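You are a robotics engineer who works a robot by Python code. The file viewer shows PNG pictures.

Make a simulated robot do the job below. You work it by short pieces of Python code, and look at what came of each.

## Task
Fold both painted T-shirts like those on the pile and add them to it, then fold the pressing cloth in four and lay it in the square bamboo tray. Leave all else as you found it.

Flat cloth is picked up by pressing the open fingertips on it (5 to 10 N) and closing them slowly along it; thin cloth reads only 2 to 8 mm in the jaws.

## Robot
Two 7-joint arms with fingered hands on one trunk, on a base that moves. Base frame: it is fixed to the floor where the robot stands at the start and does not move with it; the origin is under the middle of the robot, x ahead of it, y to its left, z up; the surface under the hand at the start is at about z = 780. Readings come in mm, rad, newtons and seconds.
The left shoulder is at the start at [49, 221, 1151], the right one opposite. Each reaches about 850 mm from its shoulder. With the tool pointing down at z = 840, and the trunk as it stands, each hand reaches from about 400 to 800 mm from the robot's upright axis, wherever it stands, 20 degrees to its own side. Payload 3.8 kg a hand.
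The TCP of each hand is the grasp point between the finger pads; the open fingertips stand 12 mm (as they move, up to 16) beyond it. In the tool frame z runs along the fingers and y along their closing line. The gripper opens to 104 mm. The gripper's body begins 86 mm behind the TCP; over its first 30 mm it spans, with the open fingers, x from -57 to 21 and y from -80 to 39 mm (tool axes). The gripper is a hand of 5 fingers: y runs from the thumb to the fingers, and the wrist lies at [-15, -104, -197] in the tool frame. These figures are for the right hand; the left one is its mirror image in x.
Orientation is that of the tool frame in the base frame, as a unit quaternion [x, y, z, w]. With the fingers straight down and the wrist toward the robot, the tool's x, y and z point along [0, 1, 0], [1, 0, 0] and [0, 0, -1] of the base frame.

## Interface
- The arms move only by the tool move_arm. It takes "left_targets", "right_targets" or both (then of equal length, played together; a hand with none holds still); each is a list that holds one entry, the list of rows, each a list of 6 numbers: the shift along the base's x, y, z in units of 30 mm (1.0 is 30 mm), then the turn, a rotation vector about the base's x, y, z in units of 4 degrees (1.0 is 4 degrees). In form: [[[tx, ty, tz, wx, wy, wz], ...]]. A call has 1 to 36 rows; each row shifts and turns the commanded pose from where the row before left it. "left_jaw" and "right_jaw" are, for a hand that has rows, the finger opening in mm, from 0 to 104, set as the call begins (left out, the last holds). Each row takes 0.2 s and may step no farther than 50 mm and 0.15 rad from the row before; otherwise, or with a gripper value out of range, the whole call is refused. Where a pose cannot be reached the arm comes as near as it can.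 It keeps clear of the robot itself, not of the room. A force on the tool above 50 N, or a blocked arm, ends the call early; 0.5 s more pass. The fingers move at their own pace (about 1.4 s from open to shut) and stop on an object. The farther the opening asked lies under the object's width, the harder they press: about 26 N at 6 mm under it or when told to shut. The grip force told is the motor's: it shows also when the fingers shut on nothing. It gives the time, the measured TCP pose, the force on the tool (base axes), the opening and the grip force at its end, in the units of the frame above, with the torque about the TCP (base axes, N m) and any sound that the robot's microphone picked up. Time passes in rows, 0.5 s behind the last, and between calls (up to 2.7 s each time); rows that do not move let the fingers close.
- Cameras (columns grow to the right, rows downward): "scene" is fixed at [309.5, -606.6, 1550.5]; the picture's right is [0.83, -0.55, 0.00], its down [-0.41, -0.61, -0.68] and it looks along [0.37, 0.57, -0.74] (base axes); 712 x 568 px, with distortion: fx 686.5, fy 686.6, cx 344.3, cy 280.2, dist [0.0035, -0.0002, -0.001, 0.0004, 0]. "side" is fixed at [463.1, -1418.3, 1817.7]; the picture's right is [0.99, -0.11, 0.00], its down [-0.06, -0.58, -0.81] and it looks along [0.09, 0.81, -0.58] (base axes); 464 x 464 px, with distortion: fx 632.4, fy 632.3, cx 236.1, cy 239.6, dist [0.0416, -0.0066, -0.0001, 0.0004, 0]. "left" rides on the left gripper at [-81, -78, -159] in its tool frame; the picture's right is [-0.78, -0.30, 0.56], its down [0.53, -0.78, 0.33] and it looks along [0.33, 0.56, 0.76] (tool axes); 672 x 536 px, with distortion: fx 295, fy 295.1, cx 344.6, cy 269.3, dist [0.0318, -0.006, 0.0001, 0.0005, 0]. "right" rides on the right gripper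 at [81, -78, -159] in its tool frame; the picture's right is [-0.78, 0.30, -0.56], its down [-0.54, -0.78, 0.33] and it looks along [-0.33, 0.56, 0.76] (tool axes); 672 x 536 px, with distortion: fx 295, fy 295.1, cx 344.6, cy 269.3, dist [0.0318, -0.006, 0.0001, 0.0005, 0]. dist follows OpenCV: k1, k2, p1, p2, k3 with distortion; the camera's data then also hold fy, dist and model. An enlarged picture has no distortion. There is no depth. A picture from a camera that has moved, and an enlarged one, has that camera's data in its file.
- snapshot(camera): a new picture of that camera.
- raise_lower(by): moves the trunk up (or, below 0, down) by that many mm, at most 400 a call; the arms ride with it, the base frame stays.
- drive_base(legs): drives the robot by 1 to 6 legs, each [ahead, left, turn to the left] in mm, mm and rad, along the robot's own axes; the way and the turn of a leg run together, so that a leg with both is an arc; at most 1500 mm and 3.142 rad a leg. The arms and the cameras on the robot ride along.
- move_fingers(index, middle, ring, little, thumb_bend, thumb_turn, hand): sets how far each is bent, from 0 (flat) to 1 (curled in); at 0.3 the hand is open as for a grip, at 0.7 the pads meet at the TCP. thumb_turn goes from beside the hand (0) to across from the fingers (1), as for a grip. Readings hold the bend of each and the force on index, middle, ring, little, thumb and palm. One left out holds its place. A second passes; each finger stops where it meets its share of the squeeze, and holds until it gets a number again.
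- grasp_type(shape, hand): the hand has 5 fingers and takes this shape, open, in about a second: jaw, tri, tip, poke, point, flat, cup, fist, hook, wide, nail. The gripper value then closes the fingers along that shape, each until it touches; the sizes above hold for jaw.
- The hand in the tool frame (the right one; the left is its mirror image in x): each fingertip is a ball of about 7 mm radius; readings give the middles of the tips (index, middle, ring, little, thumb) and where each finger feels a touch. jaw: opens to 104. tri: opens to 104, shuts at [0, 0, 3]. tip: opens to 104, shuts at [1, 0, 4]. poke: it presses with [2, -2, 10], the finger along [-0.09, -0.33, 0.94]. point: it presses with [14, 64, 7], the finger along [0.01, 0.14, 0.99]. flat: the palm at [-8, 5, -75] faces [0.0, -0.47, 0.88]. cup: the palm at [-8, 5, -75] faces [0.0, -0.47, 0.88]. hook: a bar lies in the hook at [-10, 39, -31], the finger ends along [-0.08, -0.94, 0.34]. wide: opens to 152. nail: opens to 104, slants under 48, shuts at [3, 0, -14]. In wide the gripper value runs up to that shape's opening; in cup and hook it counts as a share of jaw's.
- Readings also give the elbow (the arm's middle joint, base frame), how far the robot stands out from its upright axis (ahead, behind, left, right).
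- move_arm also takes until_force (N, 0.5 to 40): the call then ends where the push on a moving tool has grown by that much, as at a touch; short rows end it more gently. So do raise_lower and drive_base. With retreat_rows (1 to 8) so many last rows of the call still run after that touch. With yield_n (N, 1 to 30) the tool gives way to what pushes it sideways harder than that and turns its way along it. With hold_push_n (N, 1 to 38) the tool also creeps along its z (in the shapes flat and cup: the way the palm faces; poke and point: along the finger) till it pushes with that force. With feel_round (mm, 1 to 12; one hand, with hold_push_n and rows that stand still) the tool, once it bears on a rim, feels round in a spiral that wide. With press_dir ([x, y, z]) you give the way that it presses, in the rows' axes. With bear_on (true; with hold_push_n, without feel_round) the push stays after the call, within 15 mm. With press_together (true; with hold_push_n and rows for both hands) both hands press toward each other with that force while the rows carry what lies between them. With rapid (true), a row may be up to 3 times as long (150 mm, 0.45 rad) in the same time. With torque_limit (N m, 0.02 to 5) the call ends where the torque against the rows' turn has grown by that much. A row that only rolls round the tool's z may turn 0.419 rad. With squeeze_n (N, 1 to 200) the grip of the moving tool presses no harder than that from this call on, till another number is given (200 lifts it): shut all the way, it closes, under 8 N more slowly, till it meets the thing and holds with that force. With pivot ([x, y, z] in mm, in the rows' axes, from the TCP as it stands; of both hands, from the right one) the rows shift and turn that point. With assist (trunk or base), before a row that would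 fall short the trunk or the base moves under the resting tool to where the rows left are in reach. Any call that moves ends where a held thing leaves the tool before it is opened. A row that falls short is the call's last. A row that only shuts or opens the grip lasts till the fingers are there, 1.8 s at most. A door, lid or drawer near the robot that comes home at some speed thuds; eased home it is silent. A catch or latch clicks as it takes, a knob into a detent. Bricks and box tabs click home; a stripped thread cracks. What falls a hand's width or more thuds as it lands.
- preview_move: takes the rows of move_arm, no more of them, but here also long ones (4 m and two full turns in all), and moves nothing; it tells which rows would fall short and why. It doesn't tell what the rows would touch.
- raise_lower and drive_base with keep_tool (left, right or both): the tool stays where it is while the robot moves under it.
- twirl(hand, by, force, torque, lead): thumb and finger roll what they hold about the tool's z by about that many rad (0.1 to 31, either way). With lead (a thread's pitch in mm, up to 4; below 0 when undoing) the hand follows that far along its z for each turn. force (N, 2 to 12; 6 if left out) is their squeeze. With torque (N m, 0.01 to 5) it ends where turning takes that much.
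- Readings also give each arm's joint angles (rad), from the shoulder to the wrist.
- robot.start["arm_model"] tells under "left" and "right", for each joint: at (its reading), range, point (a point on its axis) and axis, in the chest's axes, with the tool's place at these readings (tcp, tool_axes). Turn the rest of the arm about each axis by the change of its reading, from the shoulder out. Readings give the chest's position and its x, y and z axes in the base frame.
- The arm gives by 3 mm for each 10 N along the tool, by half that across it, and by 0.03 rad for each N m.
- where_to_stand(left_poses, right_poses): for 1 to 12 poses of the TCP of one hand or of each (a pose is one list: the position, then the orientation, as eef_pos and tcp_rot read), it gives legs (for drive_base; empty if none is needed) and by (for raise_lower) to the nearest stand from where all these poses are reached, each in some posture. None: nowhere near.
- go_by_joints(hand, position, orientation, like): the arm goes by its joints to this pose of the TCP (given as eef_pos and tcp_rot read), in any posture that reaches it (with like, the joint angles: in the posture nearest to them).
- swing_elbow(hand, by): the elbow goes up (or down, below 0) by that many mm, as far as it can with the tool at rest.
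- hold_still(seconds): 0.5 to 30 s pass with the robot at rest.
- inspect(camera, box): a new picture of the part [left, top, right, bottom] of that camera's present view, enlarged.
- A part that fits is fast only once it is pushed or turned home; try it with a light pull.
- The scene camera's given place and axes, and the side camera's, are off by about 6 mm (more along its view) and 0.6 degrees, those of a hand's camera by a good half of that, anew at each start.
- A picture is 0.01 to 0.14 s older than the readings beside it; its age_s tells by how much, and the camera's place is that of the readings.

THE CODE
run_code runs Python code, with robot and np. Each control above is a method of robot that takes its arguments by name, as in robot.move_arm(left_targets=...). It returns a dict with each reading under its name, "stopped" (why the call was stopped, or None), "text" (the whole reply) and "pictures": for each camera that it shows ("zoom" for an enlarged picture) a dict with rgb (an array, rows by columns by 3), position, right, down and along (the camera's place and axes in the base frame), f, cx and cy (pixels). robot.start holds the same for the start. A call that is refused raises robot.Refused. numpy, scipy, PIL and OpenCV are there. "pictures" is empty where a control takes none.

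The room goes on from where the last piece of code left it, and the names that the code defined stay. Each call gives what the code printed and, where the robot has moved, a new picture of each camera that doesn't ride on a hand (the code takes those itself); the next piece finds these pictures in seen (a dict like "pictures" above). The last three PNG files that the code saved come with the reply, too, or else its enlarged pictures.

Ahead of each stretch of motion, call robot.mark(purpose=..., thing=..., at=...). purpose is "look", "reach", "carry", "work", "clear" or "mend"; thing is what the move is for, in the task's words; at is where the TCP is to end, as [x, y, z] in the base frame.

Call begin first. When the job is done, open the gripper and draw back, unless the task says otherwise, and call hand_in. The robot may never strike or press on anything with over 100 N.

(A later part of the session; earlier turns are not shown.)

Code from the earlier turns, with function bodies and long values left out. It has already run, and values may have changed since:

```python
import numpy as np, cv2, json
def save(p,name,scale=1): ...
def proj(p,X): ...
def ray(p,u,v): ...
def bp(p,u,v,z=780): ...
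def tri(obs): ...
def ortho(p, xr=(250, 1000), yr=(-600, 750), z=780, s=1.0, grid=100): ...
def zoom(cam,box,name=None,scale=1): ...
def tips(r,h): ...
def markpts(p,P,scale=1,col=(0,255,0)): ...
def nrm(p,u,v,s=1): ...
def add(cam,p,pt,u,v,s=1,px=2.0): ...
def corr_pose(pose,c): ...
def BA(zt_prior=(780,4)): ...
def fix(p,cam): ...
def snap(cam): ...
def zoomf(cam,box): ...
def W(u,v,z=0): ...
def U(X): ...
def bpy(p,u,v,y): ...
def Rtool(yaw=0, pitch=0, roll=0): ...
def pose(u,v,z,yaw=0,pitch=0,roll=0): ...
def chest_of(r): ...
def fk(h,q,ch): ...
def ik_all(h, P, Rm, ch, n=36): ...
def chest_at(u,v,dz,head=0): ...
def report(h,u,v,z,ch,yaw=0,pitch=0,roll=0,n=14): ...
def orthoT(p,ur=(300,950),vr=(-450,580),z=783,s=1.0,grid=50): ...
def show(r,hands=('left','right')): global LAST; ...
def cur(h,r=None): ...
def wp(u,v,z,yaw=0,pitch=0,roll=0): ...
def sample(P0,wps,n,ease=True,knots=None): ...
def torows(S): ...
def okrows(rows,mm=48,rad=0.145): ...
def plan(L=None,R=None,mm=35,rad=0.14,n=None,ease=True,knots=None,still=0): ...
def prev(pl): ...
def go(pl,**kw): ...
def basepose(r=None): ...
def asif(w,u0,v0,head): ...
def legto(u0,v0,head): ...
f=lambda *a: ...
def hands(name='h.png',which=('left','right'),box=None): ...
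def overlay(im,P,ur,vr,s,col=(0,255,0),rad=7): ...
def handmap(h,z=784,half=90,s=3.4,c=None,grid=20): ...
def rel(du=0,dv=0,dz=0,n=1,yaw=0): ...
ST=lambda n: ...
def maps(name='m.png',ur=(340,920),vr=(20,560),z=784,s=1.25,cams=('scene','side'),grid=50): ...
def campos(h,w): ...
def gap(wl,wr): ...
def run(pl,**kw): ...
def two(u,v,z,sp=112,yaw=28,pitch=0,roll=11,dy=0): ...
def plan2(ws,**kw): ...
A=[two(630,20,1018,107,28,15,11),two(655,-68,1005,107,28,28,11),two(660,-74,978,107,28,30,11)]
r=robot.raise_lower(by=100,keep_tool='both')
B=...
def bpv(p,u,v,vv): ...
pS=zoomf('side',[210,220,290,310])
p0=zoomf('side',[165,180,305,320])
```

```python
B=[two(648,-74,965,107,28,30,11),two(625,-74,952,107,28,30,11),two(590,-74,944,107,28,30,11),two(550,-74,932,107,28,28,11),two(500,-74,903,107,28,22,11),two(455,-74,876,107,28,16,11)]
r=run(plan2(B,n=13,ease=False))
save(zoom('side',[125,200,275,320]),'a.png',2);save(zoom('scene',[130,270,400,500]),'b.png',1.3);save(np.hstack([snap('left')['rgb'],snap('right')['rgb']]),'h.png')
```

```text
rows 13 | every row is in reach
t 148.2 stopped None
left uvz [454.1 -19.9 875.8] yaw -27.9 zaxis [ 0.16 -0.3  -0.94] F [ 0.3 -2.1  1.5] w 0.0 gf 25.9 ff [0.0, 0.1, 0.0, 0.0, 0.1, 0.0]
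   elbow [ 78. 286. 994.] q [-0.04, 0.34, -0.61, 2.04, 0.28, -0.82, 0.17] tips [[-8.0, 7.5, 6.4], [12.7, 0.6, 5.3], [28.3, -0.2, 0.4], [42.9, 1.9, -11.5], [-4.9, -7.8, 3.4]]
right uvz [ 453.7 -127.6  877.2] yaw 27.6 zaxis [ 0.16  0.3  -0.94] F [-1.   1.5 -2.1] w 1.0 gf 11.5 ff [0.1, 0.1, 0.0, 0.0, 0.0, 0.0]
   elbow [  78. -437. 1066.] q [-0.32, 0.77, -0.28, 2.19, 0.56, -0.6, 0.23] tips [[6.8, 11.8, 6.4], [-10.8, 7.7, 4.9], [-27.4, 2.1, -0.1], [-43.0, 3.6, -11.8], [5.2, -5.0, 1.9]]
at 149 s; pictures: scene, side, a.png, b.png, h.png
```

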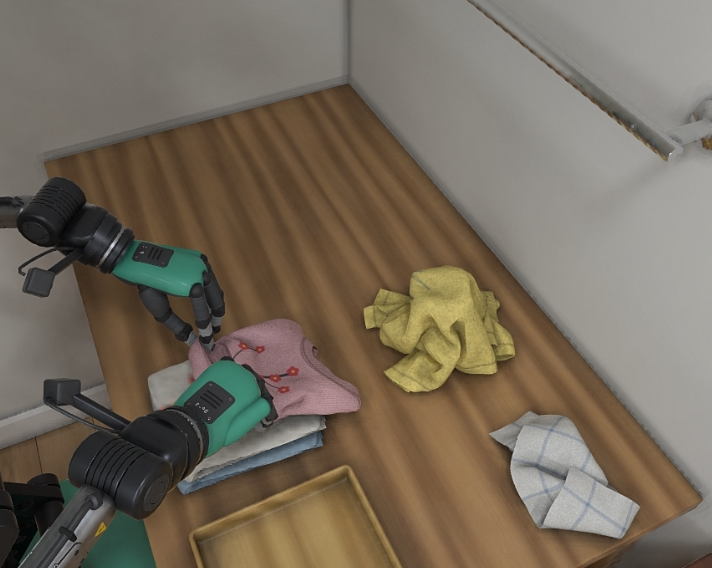

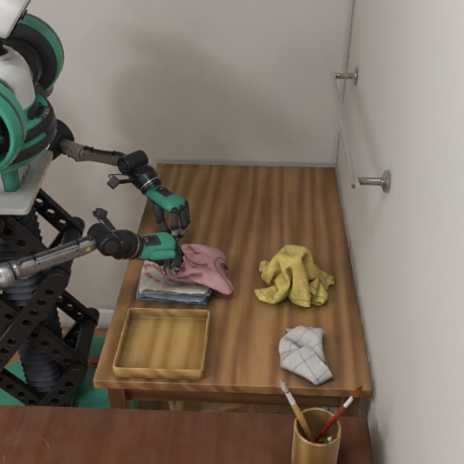

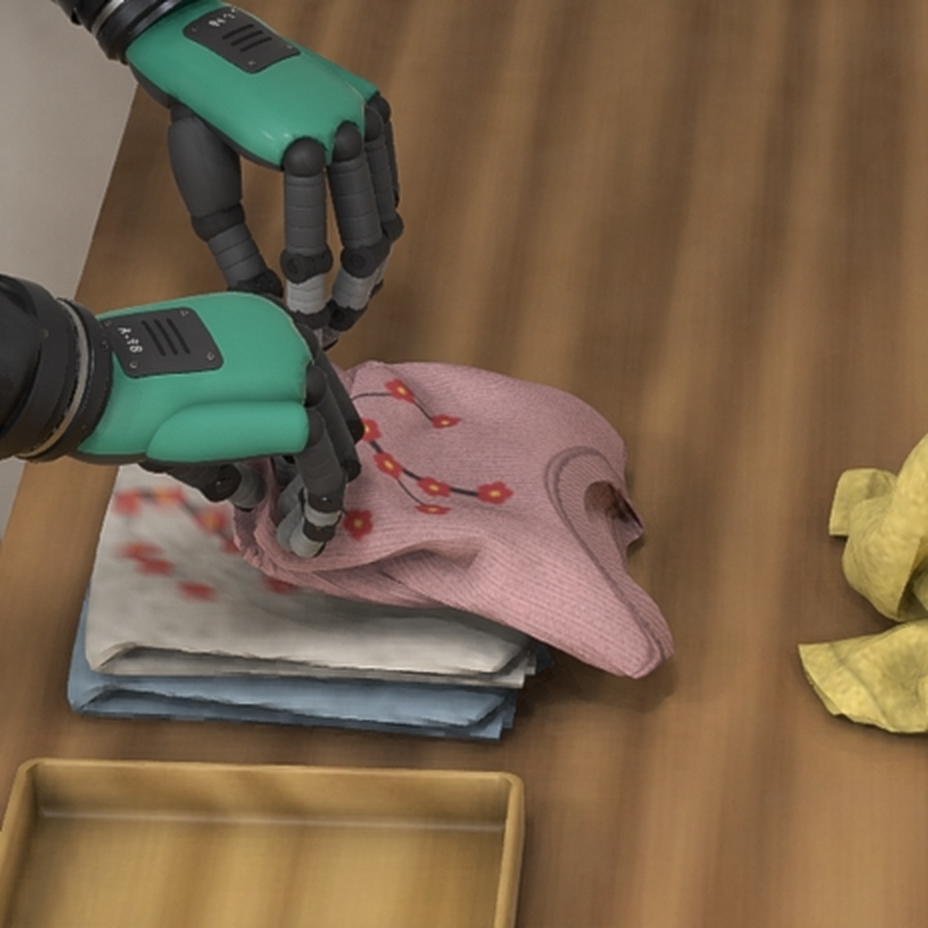

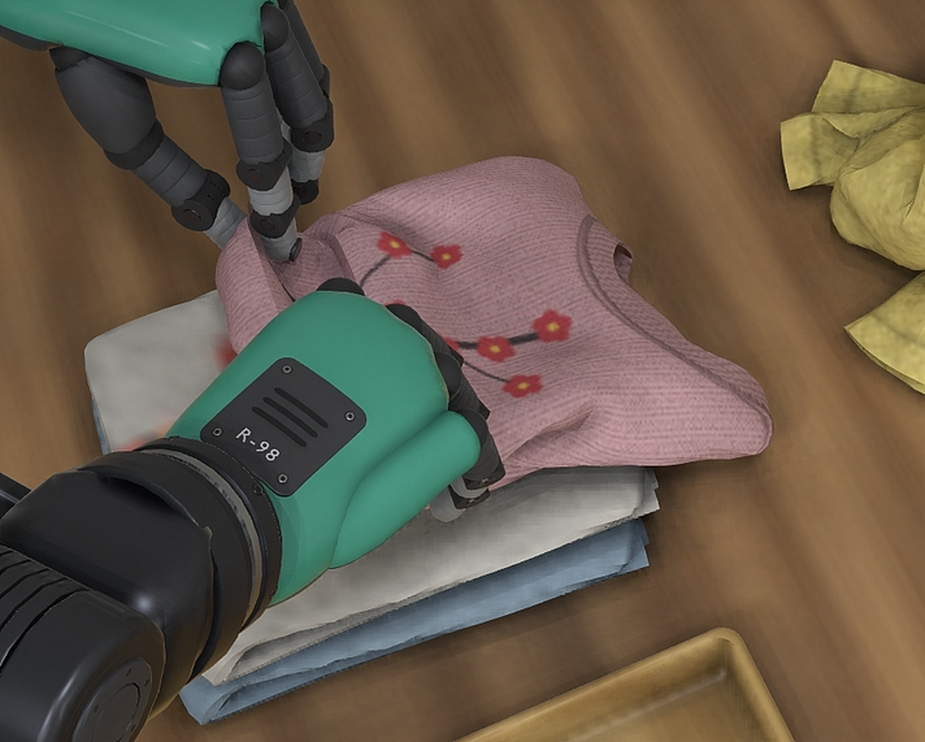

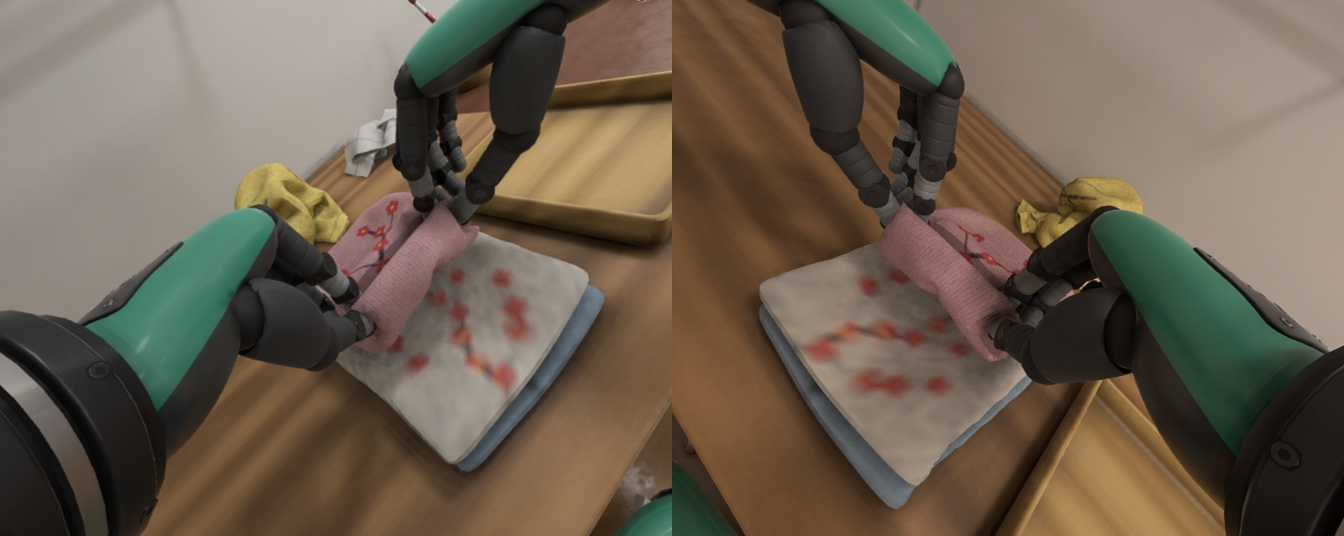

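```python
pS=zoomf('side',[125,200,275,320]);pC=zoomf('scene',[130,270,400,500])
for n,o in {'right shoulder':[(pS,640/2,677/2),(pC,765/1.3,452/1.3)],'blossom':[(pS,496/2,492/2),(pC,552/1.3,326/1.3)],'blossom left':[(pS,444/2,421/2),(pC,447/1.3,256/1.3)]}.items():
    X,e=tri(o);print(n,U(X).round(),e)
save(zoom('side',[195,235,245,300]),'a.png',2);save(zoom('scene',[270,305,380,425]),'b.png',1.4)
```

```text
right shoulder [ 604. -154.  810.] [0.1 0.1]
blossom [543. -95. 854.] [0.2 0.2]
blossom left [518. -48. 854.] [0.2 0.2]
at 149 s; pictures: a.png, b.png
```

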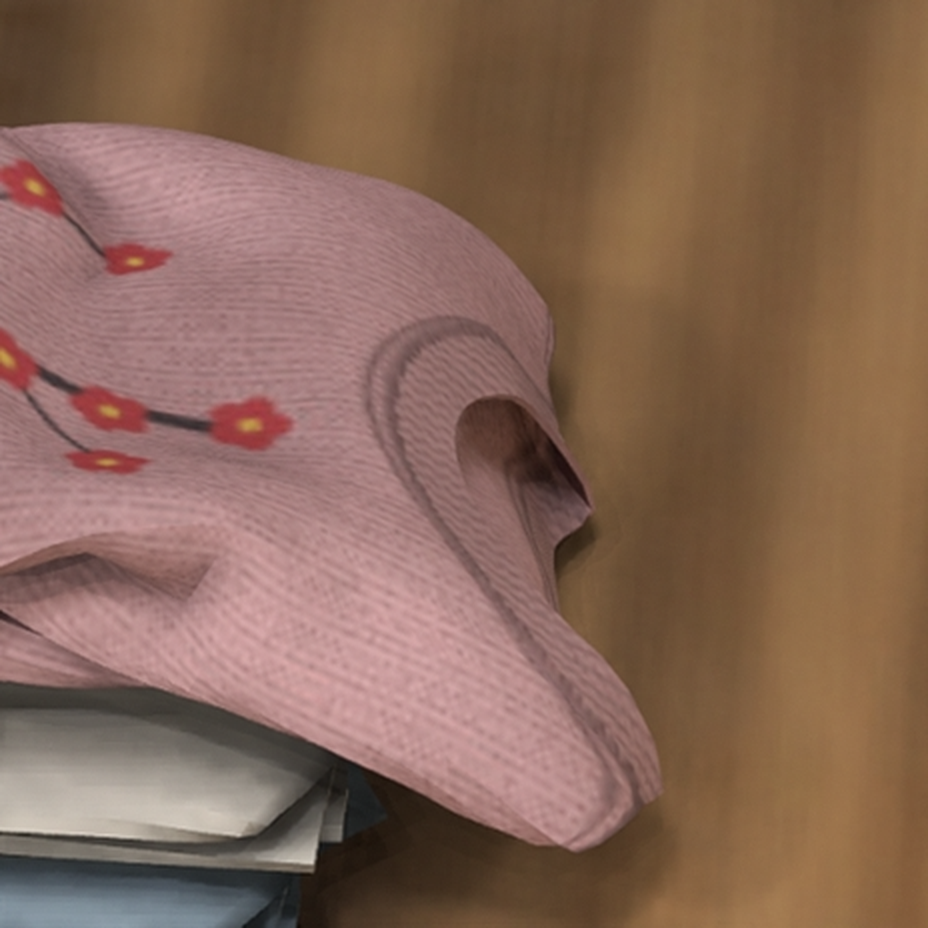

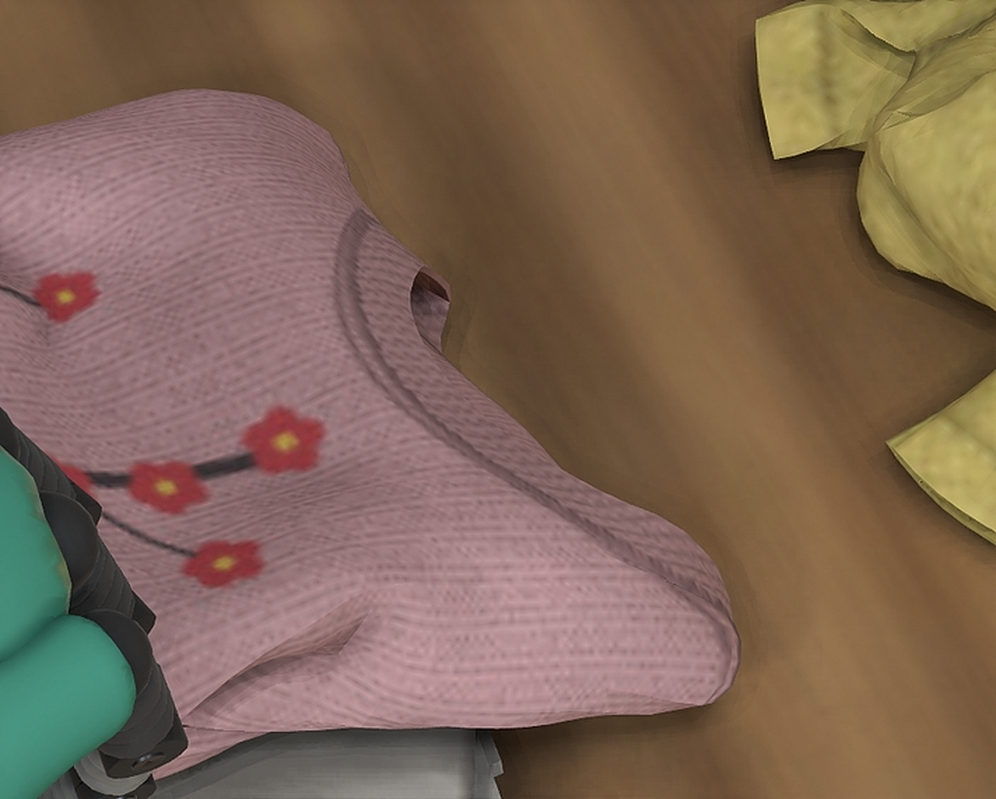

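```python
B=[two(425,-73,864,107,28,12,11),two(396,-72,850,107,28,8,11)]
r=run(plan2(B,n=6))
save(zoom('side',[125,215,245,320]),'a.png',2);save(zoom('scene',[130,290,380,500]),'b.png',1.3);save(np.hstack([snap('left')['rgb'],snap('right')['rgb']]),'h.png')
```

```text
rows 6 | every row is in reach
t 150.2 stopped None
left uvz [396.7 -18.1 852.2] yaw -28.1 zaxis [ 0.03 -0.23 -0.97] F [-2.6 -0.7  0.8] w 0.0 gf 25.7 ff [0.0, 0.0, 0.0, 0.1, 0.0, 0.0]
   elbow [ 45. 286. 999.] q [-0.14, 0.36, -0.65, 2.11, 0.2, -0.95, 0.22] tips [[-8.0, 7.5, 6.4], [12.9, -0.1, 4.9], [28.3, -0.2, 0.4], [42.9, 1.9, -11.5], [-4.9, -7.8, 3.4]]
right uvz [ 397.  -126.4  851. ] yaw 28.2 zaxis [ 0.02  0.23 -0.97] F [0.3 2.2 0.3] w 1.0 gf 23.4 ff [0.0, 0.1, 0.1, 0.0, 0.0, 0.1]
   elbow [  50. -436. 1072.] q [-0.43, 0.77, -0.29, 2.26, 0.48, -0.72, 0.28] tips [[5.7, 12.5, 5.4], [-10.7, 7.4, 3.7], [-27.4, 2.1, -0.1], [-43.0, 3.6, -11.8], [3.8, -3.9, 1.8]]
at 152 s; pictures: scene, side, a.png, b.png, h.png
```

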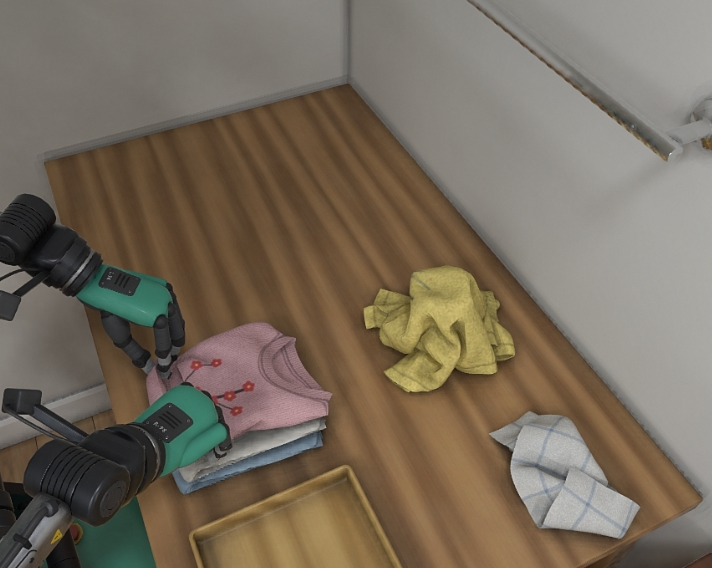

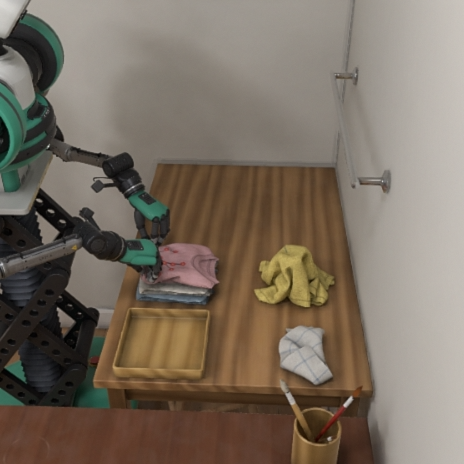

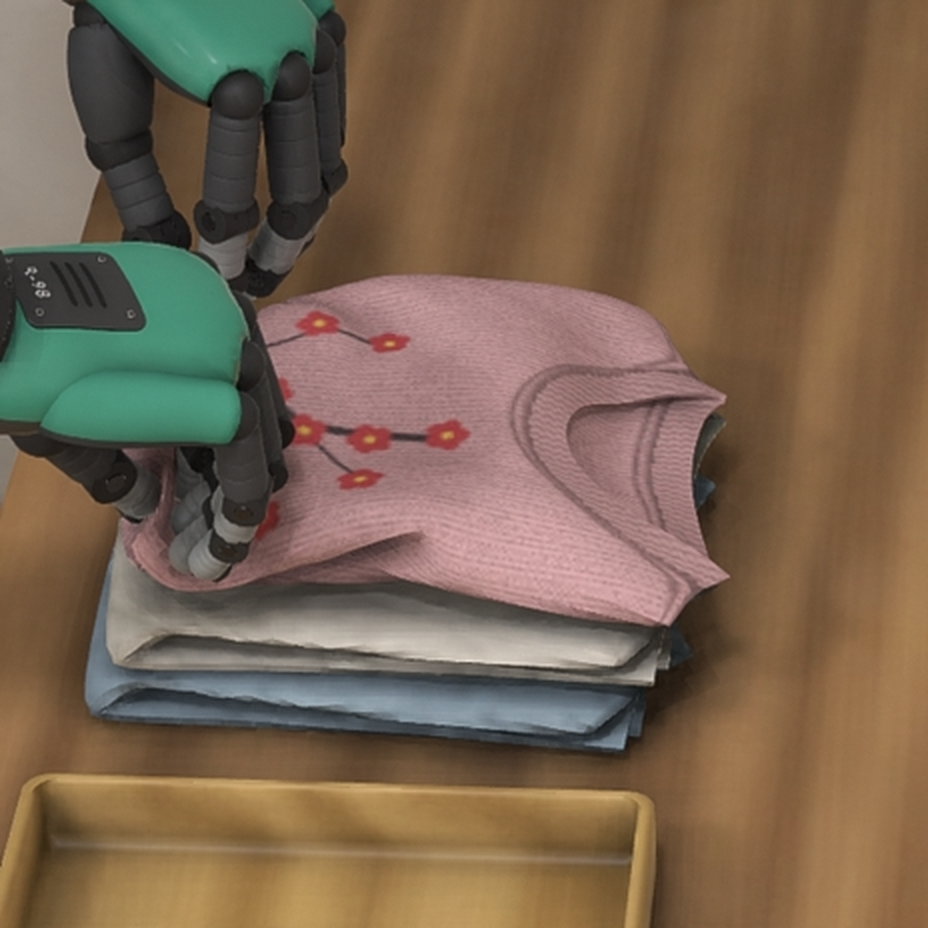

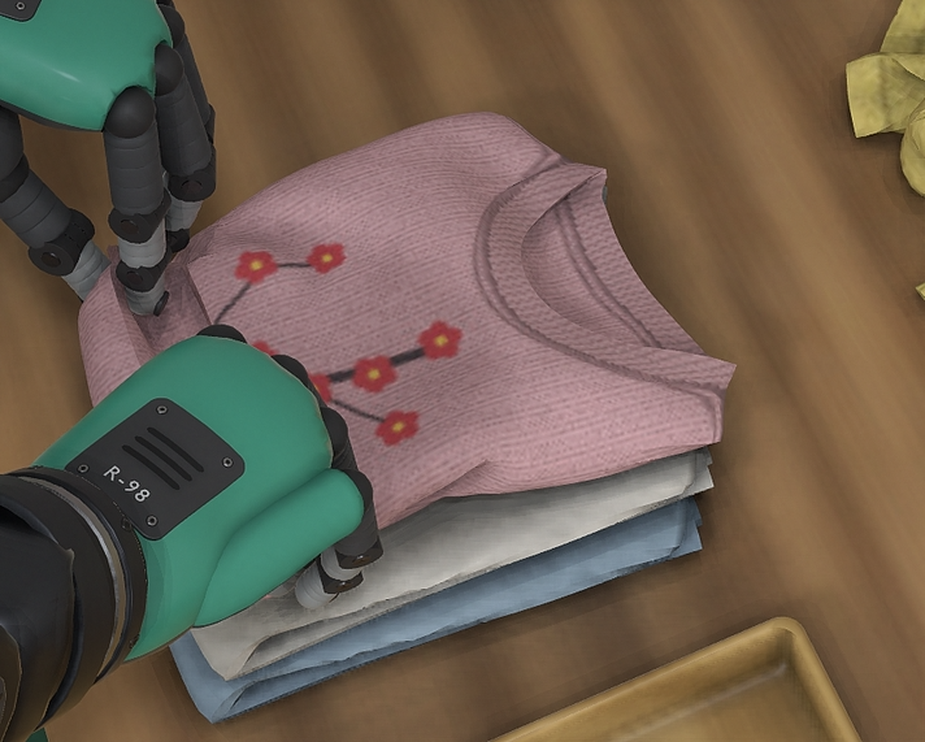

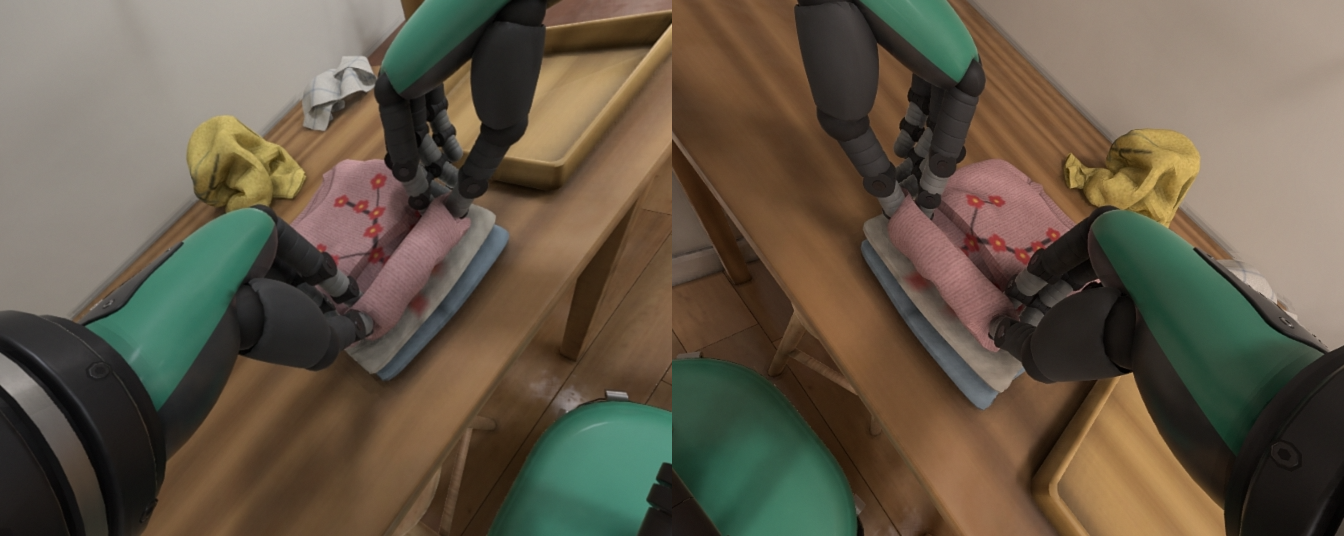

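```python
robot.mark(purpose='carry',thing='folded pink T-shirt to the pile',at=list(W(394,-126,842)))
r=run(plan2([two(394,-72,842,107,28,5,11)],n=2))
robot.mark(purpose='clear',thing='folded pink T-shirt',at=list(W(345,-150,900)))
B=[two(379,-72,845,124,28,0,11),two(358,-72,848,132,28,-4,11),two(343,-72,868,140,28,-4,10),two(345,-72,915,160,26,0,6)]
r=run(plan2(B,n=10,knots=[0,.28,.55,.78,1],ease=False),left_jaw=36,right_jaw=36)
save(zoom('side',[125,215,245,320]),'a.png',2);save(zoom('scene',[130,290,380,500]),'b.png',1.3);save(np.hstack([zoom('left',[250,110,560,400])['rgb'],zoom('right',[130,110,440,400])['rgb']]),'h.png')
```

```text
rows 2 | every row is in reach
t 152.6 stopped None
left uvz [396.8 -18.  843. ] yaw -28.0 zaxis [-0.01 -0.21 -0.98] F [ 0.7 -1.1  3.4] w 0.0 gf 26.0 ff [0.1, 0.1, 0.0, 0.1, 0.0, 0.0]
   elbow [ 51. 284. 993.] q [-0.12, 0.34, -0.65, 2.08, 0.21, -0.99, 0.22] tips [[-8.0, 7.5, 6.4], [13.3, -0.5, 4.4], [28.3, -0.2, 0.4], [42.9, 1.9, -11.5], [-5.1, -7.1, 3.1]]
right uvz [ 395.7 -126.8  843.7] yaw 28.2 zaxis [-0.01  0.21 -0.98] F [-0.3  2.1  2.4] w 0.1 gf 19.5 ff [0.1, 0.0, 0.0, 0.0, 0.1, 0.1]
   elbow [  57. -432. 1069.] q [-0.4, 0.75, -0.31, 2.24, 0.48, -0.77, 0.29] tips [[6.9, 12.4, 6.1], [-11.3, 6.4, 5.4], [-27.0, 1.1, 0.7], [-43.1, 2.9, -12.4], [5.0, -4.5, 2.3]]
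rows 10 | right hand would fall short: row 10 (row 10: joint 4 at its end (1 is at the shoulder); short by 23.0 mm and 0.035 rad; the last pose is in reach with the trunk moved by 50.0 mm; with assist the robot looks for a place from which the rows are in reach)
Traceback (most recent call last):
  File "code72", line 6, in <module>
    r=run(plan2(B,n=10,knots=[0,.28,.55,.78,1],ease=False),left_jaw=36,right_jaw=36)
  File "code60", line 4, in run
    if 'every row is in reach' not in t: raise RuntimeError('not in reach, nothing moved')
                                         ^^^^^^^^^^^^^^^^^^^^^^^^^^^^^^^^^^^^^^^^^^^^^^^^^
RuntimeError: not in reach, nothing moved
at 153 s; pictures: scene, side
```

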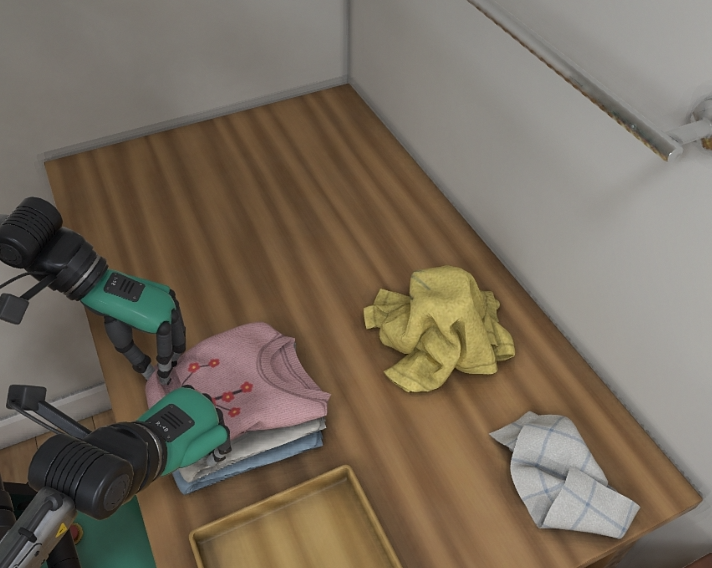

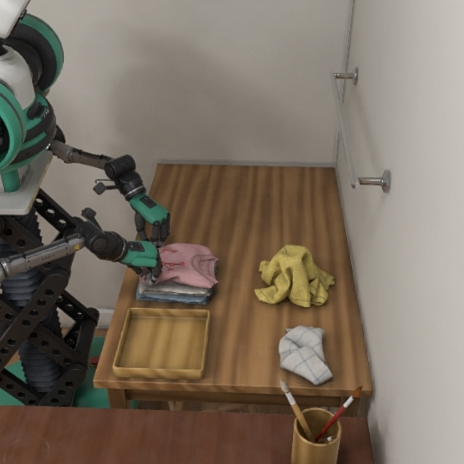

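```python
B=[two(380,-72,848,124,28,0,11),two(358,-72,851,132,28,-4,11),two(348,-72,872,142,28,-4,10),two(385,-72,905,200,24,0,6)]
r=run(plan2(B,n=10,knots=[0,.28,.55,.76,1],ease=False),left_jaw=36,right_jaw=36)
save(zoom('side',[125,215,245,320]),'a.png',2);save(zoom('scene',[130,290,380,500]),'b.png',1.3);save(np.hstack([zoom('left',[280,110,590,400])['rgb'],zoom('right',[100,110,410,400])['rgb']]),'h.png')
```

```text
rows 10 | every row is in reach
t 155.7 stopped None
left uvz [384.   28.3 903.1] yaw -23.9 zaxis [-0.05 -0.1  -0.99] F [-0.1  0.7 -0.1] w 36.8 gf 0.1 ff [0.1, 0.1, 0.0, 0.1, 0.0, 0.1]
   elbow [ 55. 296. 998.] q [-0.11, 0.38, -0.59, 2.31, 0.17, -1.32, 0.3] tips [[-6.1, 25.3, 4.5], [11.0, 25.0, 3.9], [26.7, 25.7, -0.4], [41.8, 27.7, -13.5], [0.2, -26.5, 2.6]]
right uvz [ 383.5 -171.   902.8] yaw 23.8 zaxis [-0.05  0.1  -0.99] F [-0.1  0.5 -0.2] w 37.7 gf 0.3 ff [0.1, 0.0, 0.1, 0.0, 0.0, 0.1]
   elbow [  53. -459. 1095.] q [-0.49, 0.85, -0.11, 2.46, 0.5, -1.03, 0.42] tips [[5.6, 24.8, 3.8], [-10.9, 24.2, 4.2], [-26.0, 25.5, 0.8], [-42.5, 27.1, -12.1], [-0.5, -25.9, 3.2]]
at 156 s; pictures: scene, side, a.png, b.png, h.png
```

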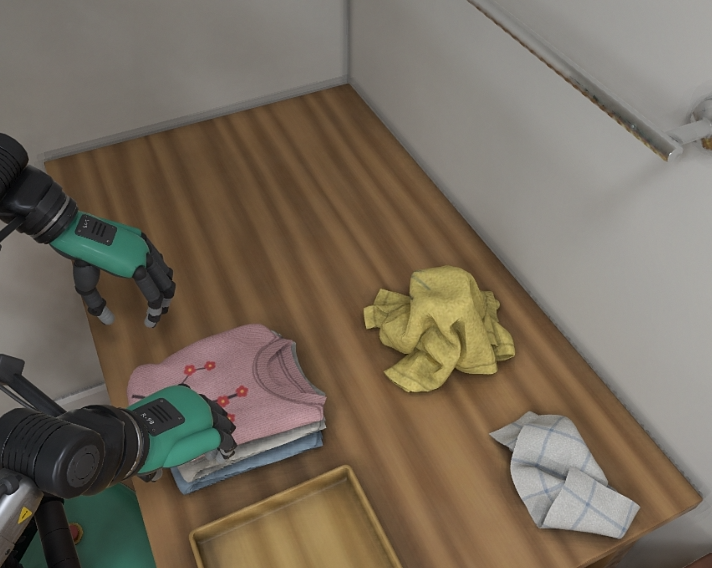

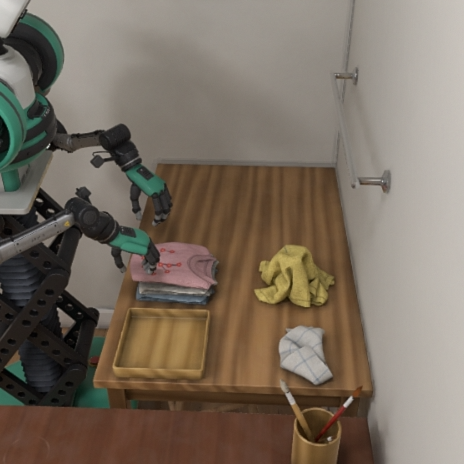

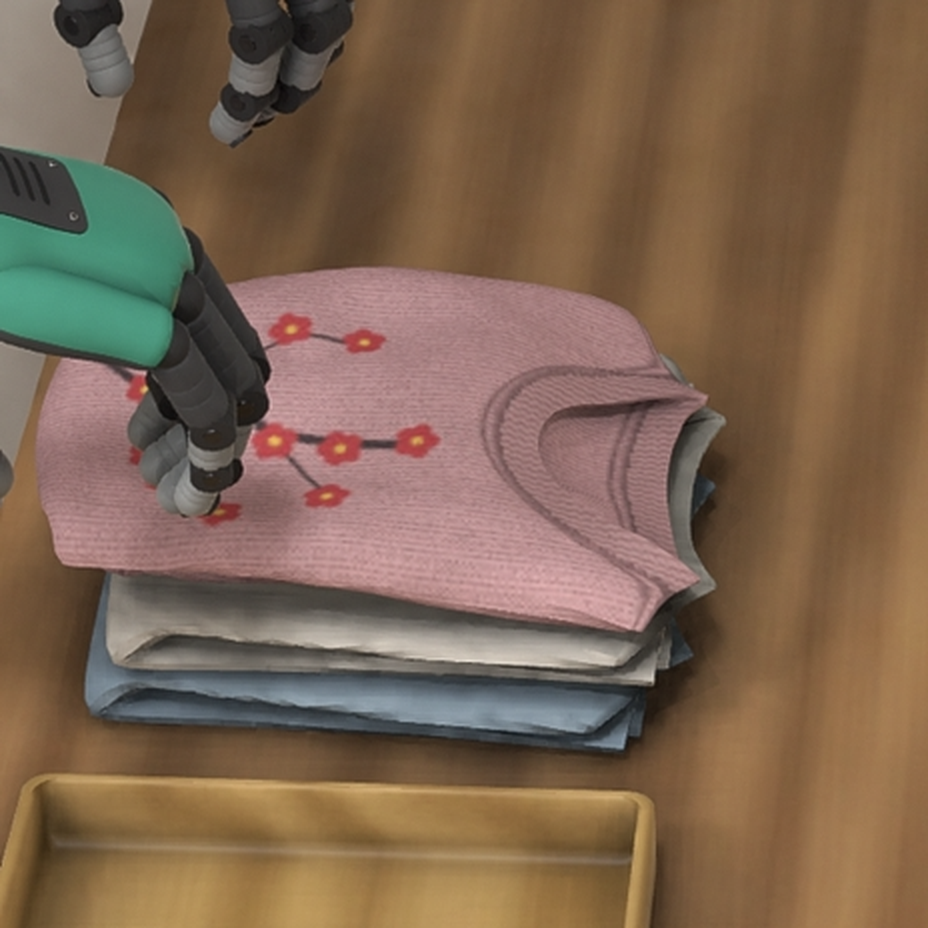

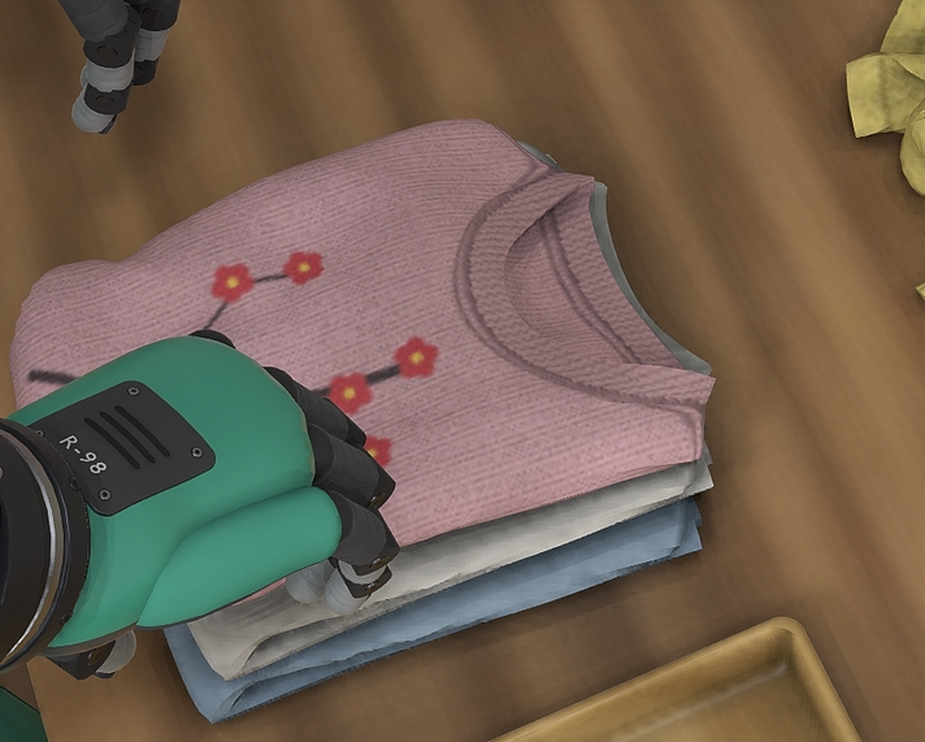

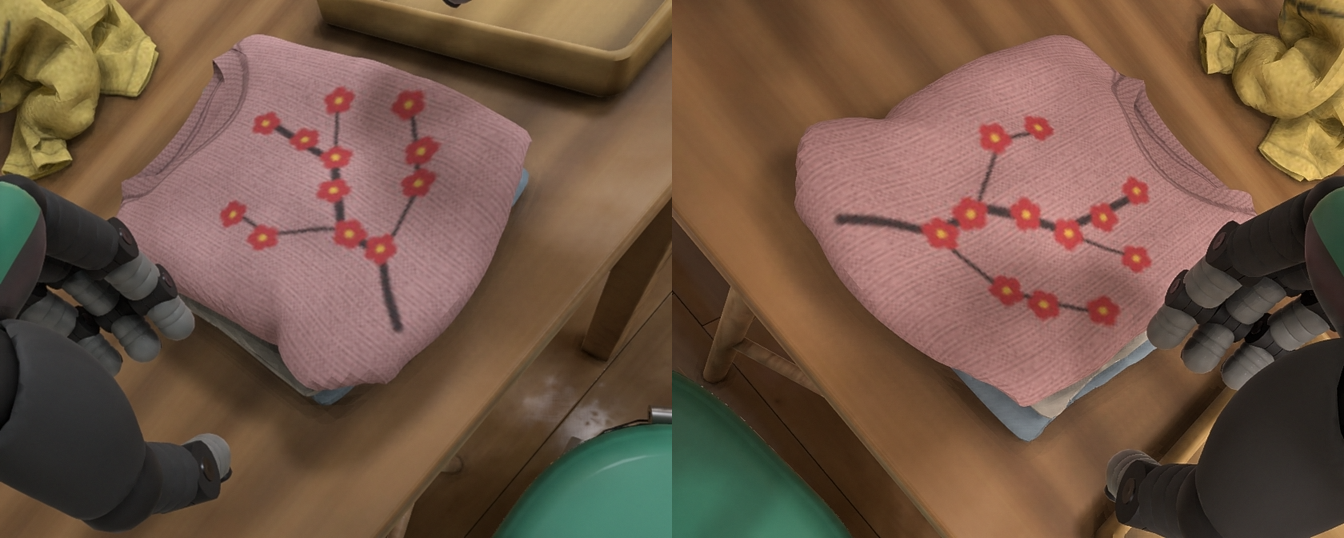

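```python
pL=zoomf('left',[280,110,590,400]);pR=zoomf('right',[100,110,410,400]);pS=zoomf('side',[125,215,245,320]);pC=zoomf('scene',[130,290,380,500])
for n,o in {'stem end':[(pL,398,328),(pR,838-672,218),(pC,30/1.3,375/1.3)],'top blossom':[(pL,266,123),(pR,1135-672,190),(pC,417/1.3,357/1.3),(pS,417/2,440/2)],'left blossom':[(pL,233,213),(pR,1039-672,127),(pC,304/1.3,267/1.3),(pS,364/2,341/2)],'base blossom':[(pL,380,249),(pR,940-672,234)],'right blossom':[(pL,408,104),(pR,1103-672,310)],'right blossom2':[(pL,419,183),(pR,1007-672,290)],'collar L':[(pC,594/1.3,177/1.3),(pS,708/2,399/2)],'collar R':[(pC,715/1.3,378/1.3),(pS,699/2,580/2)],'near right corner':[(pL,527,130),(pR,1030-672,405),(pS,62/2,565/2)]}.items():
    X,e=tri(o);print(n,U(X).round(),e)
kw=dict(ur=(320,610),vr=(-200,50),z=835,s=2.1,grid=20)
save(np.vstack([np.hstack([orthoT(pL,**kw),orthoT(pR,**kw)]),np.hstack([orthoT(pC,**kw),orthoT(pS,**kw)])]),'a.png')
```

```text
stem end [358. -42. 845.] [0.6 0.7 0.4]
top blossom [478. -94. 851.] [0.8 1.2 0.2 0.6]
left blossom [455. -44. 853.] [0.9 1.3 0.1 0.6]
base blossom [386. -66. 844.] [0.5 0.5]
right blossom [ 422. -133.  845.] [0.3 0.3]
right blossom2 [ 393. -101.  843.] [0.1 0.1]
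collar L [567. -28. 822.] [0.5 0.5]
collar R [ 571. -130.  827.] [0.5 0.5]
near right corner [ 371. -145.  838.] [1.8 0.8 1. ]
at 156 s; pictures: a.png
```

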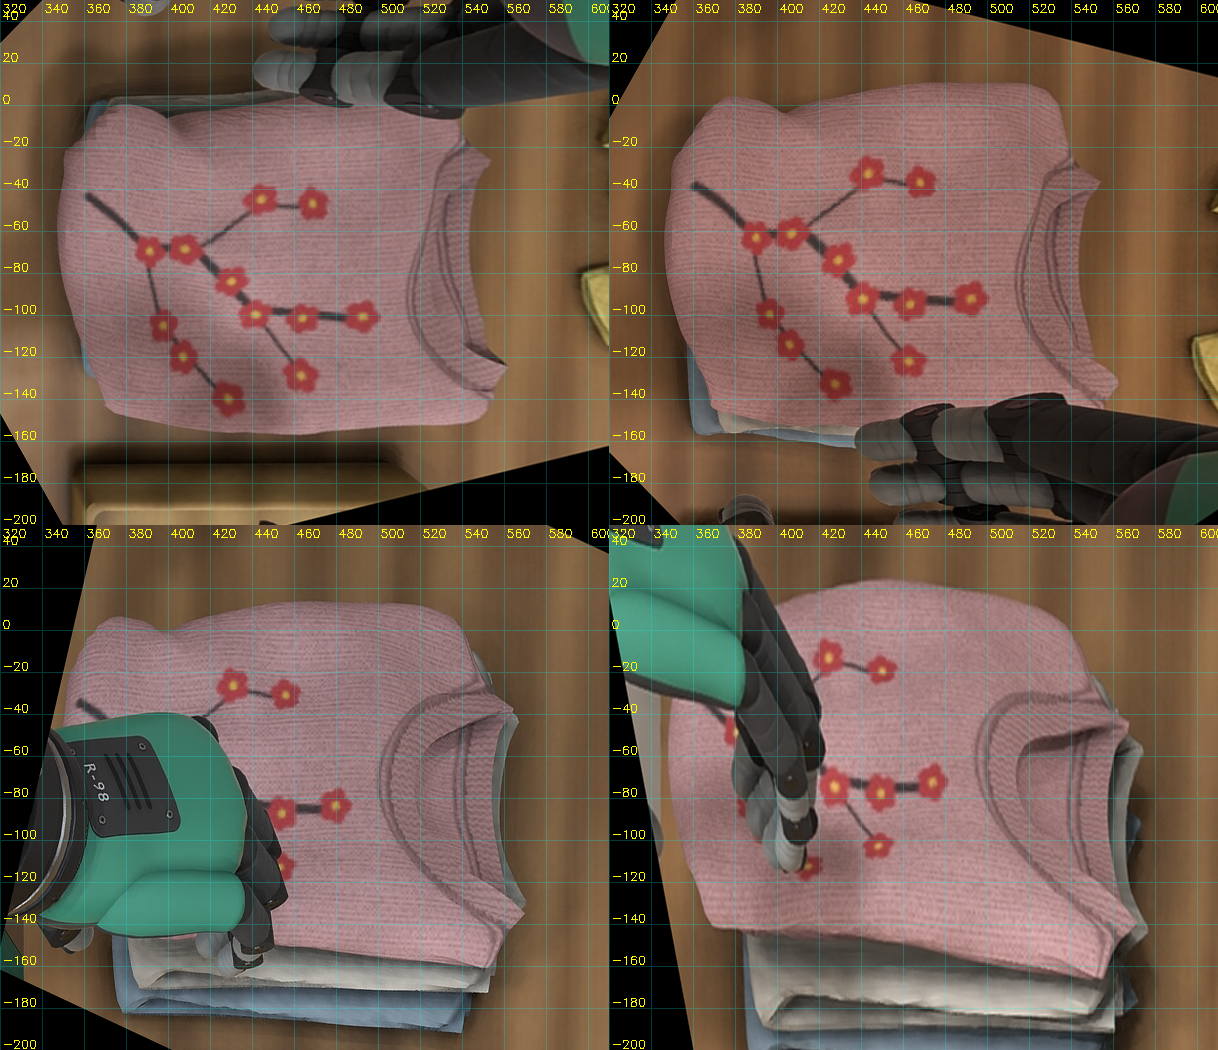

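```python
for yaw in(0,-15,-30):
    L=[wp(350,-5,895,yaw*.7-7),wp(328,-62,868,yaw),wp(326,-70,836,yaw),wp(358,-72,835,yaw),wp(345,-68,850,yaw),wp(352,-55,895,yaw)]
    R=[wp(450,-230,925,22),wp(520,-270,940,20),wp(560,-285,945,20),wp(590,-290,950,20),wp(600,-290,950,20),wp(605,-290,950,20)]
    pl=plan(L=L,R=R,n=22,knots=[0,.16,.34,.48,.72,.85,1],ease=False);prev(pl)
```

```text
rows 22 | every row is in reach
rows 22 | every row is in reach
rows 22 | every row is in reach
at 156 s; pictures: scene, side
```

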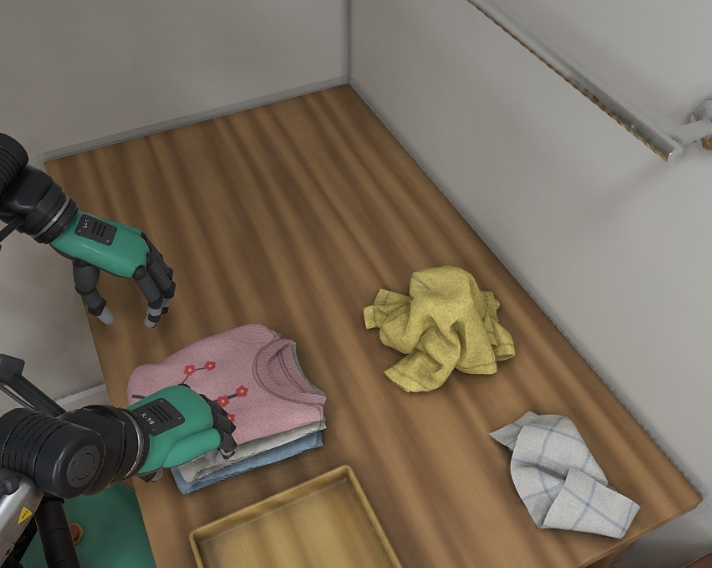

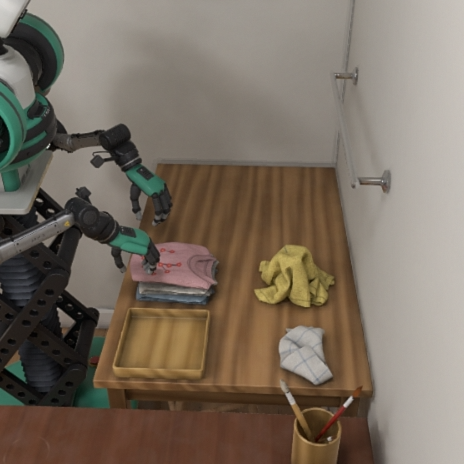

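```python
robot.mark(purpose='work',thing='pink T-shirt: square its fold with the pile',at=list(W(360,-74,835)))
yaw=-8
L=[wp(350,-5,895,-14),wp(326,-64,868,yaw),wp(324,-73,836,yaw),wp(361,-75,835,yaw),wp(348,-72,850,yaw),wp(356,-60,900,yaw)]
R=[wp(450,-230,925,22),wp(520,-270,940,20),wp(560,-285,945,20),wp(590,-290,950,20),wp(600,-290,950,20),wp(605,-290,950,20)]
r=run(plan(L=L,R=R,n=22,knots=[0,.16,.34,.48,.72,.85,1],ease=False),left_jaw=4)
pS=zoomf('side',[125,215,245,320]);pC=zoomf('scene',[110,290,360,500]);pL=zoomf('left',[240,110,550,400])
save(pS,'a.png',2);save(pC,'b.png',1.3)
kw=dict(ur=(320,610),vr=(-200,50),z=835,s=2.1,grid=20)
save(np.hstack([orthoT(pL,**kw),orthoT(pC,**kw)]),'c.png')
```

```text
rows 22 | every row is in reach
t 160.5 stopped None
left uvz [356.2 -60.6 901.2] yaw -8.4 zaxis [ 0.01  0.   -1.  ] F [ 0.7 -0.1 -0.9] w 5.0 gf 0.2 ff [0.0, 0.0, 0.0, 0.0, 0.0, 0.0]
   elbow [ 66. 215. 985.] q [-0.06, 0.12, -0.99, 2.16, -0.45, -1.52, 0.68] tips [[-6.5, 9.1, 3.8], [11.1, 8.8, 4.6], [26.2, 8.3, 0.0], [42.8, 10.6, -12.9], [0.4, -10.1, 3.3]]
right uvz [ 604.4 -291.   949.1] yaw 19.9 zaxis [ 0. -0. -1.] F [ 0.2  0.4 -0.4] w 37.7 gf 0.1 ff [0.0, 0.0, 0.1, 0.0, 0.1, 0.0]
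   elbow [ 203. -446. 1096.] q [0.3, 0.86, -0.25, 1.8, 0.87, -1.13, 0.07] tips [[5.6, 24.8, 3.8], [-10.9, 24.2, 4.2], [-26.0, 25.5, 0.8], [-42.5, 27.1, -12.1], [-0.5, -25.9, 3.2]]
at 160 s; pictures: scene, side, a.png, b.png, c.png
```

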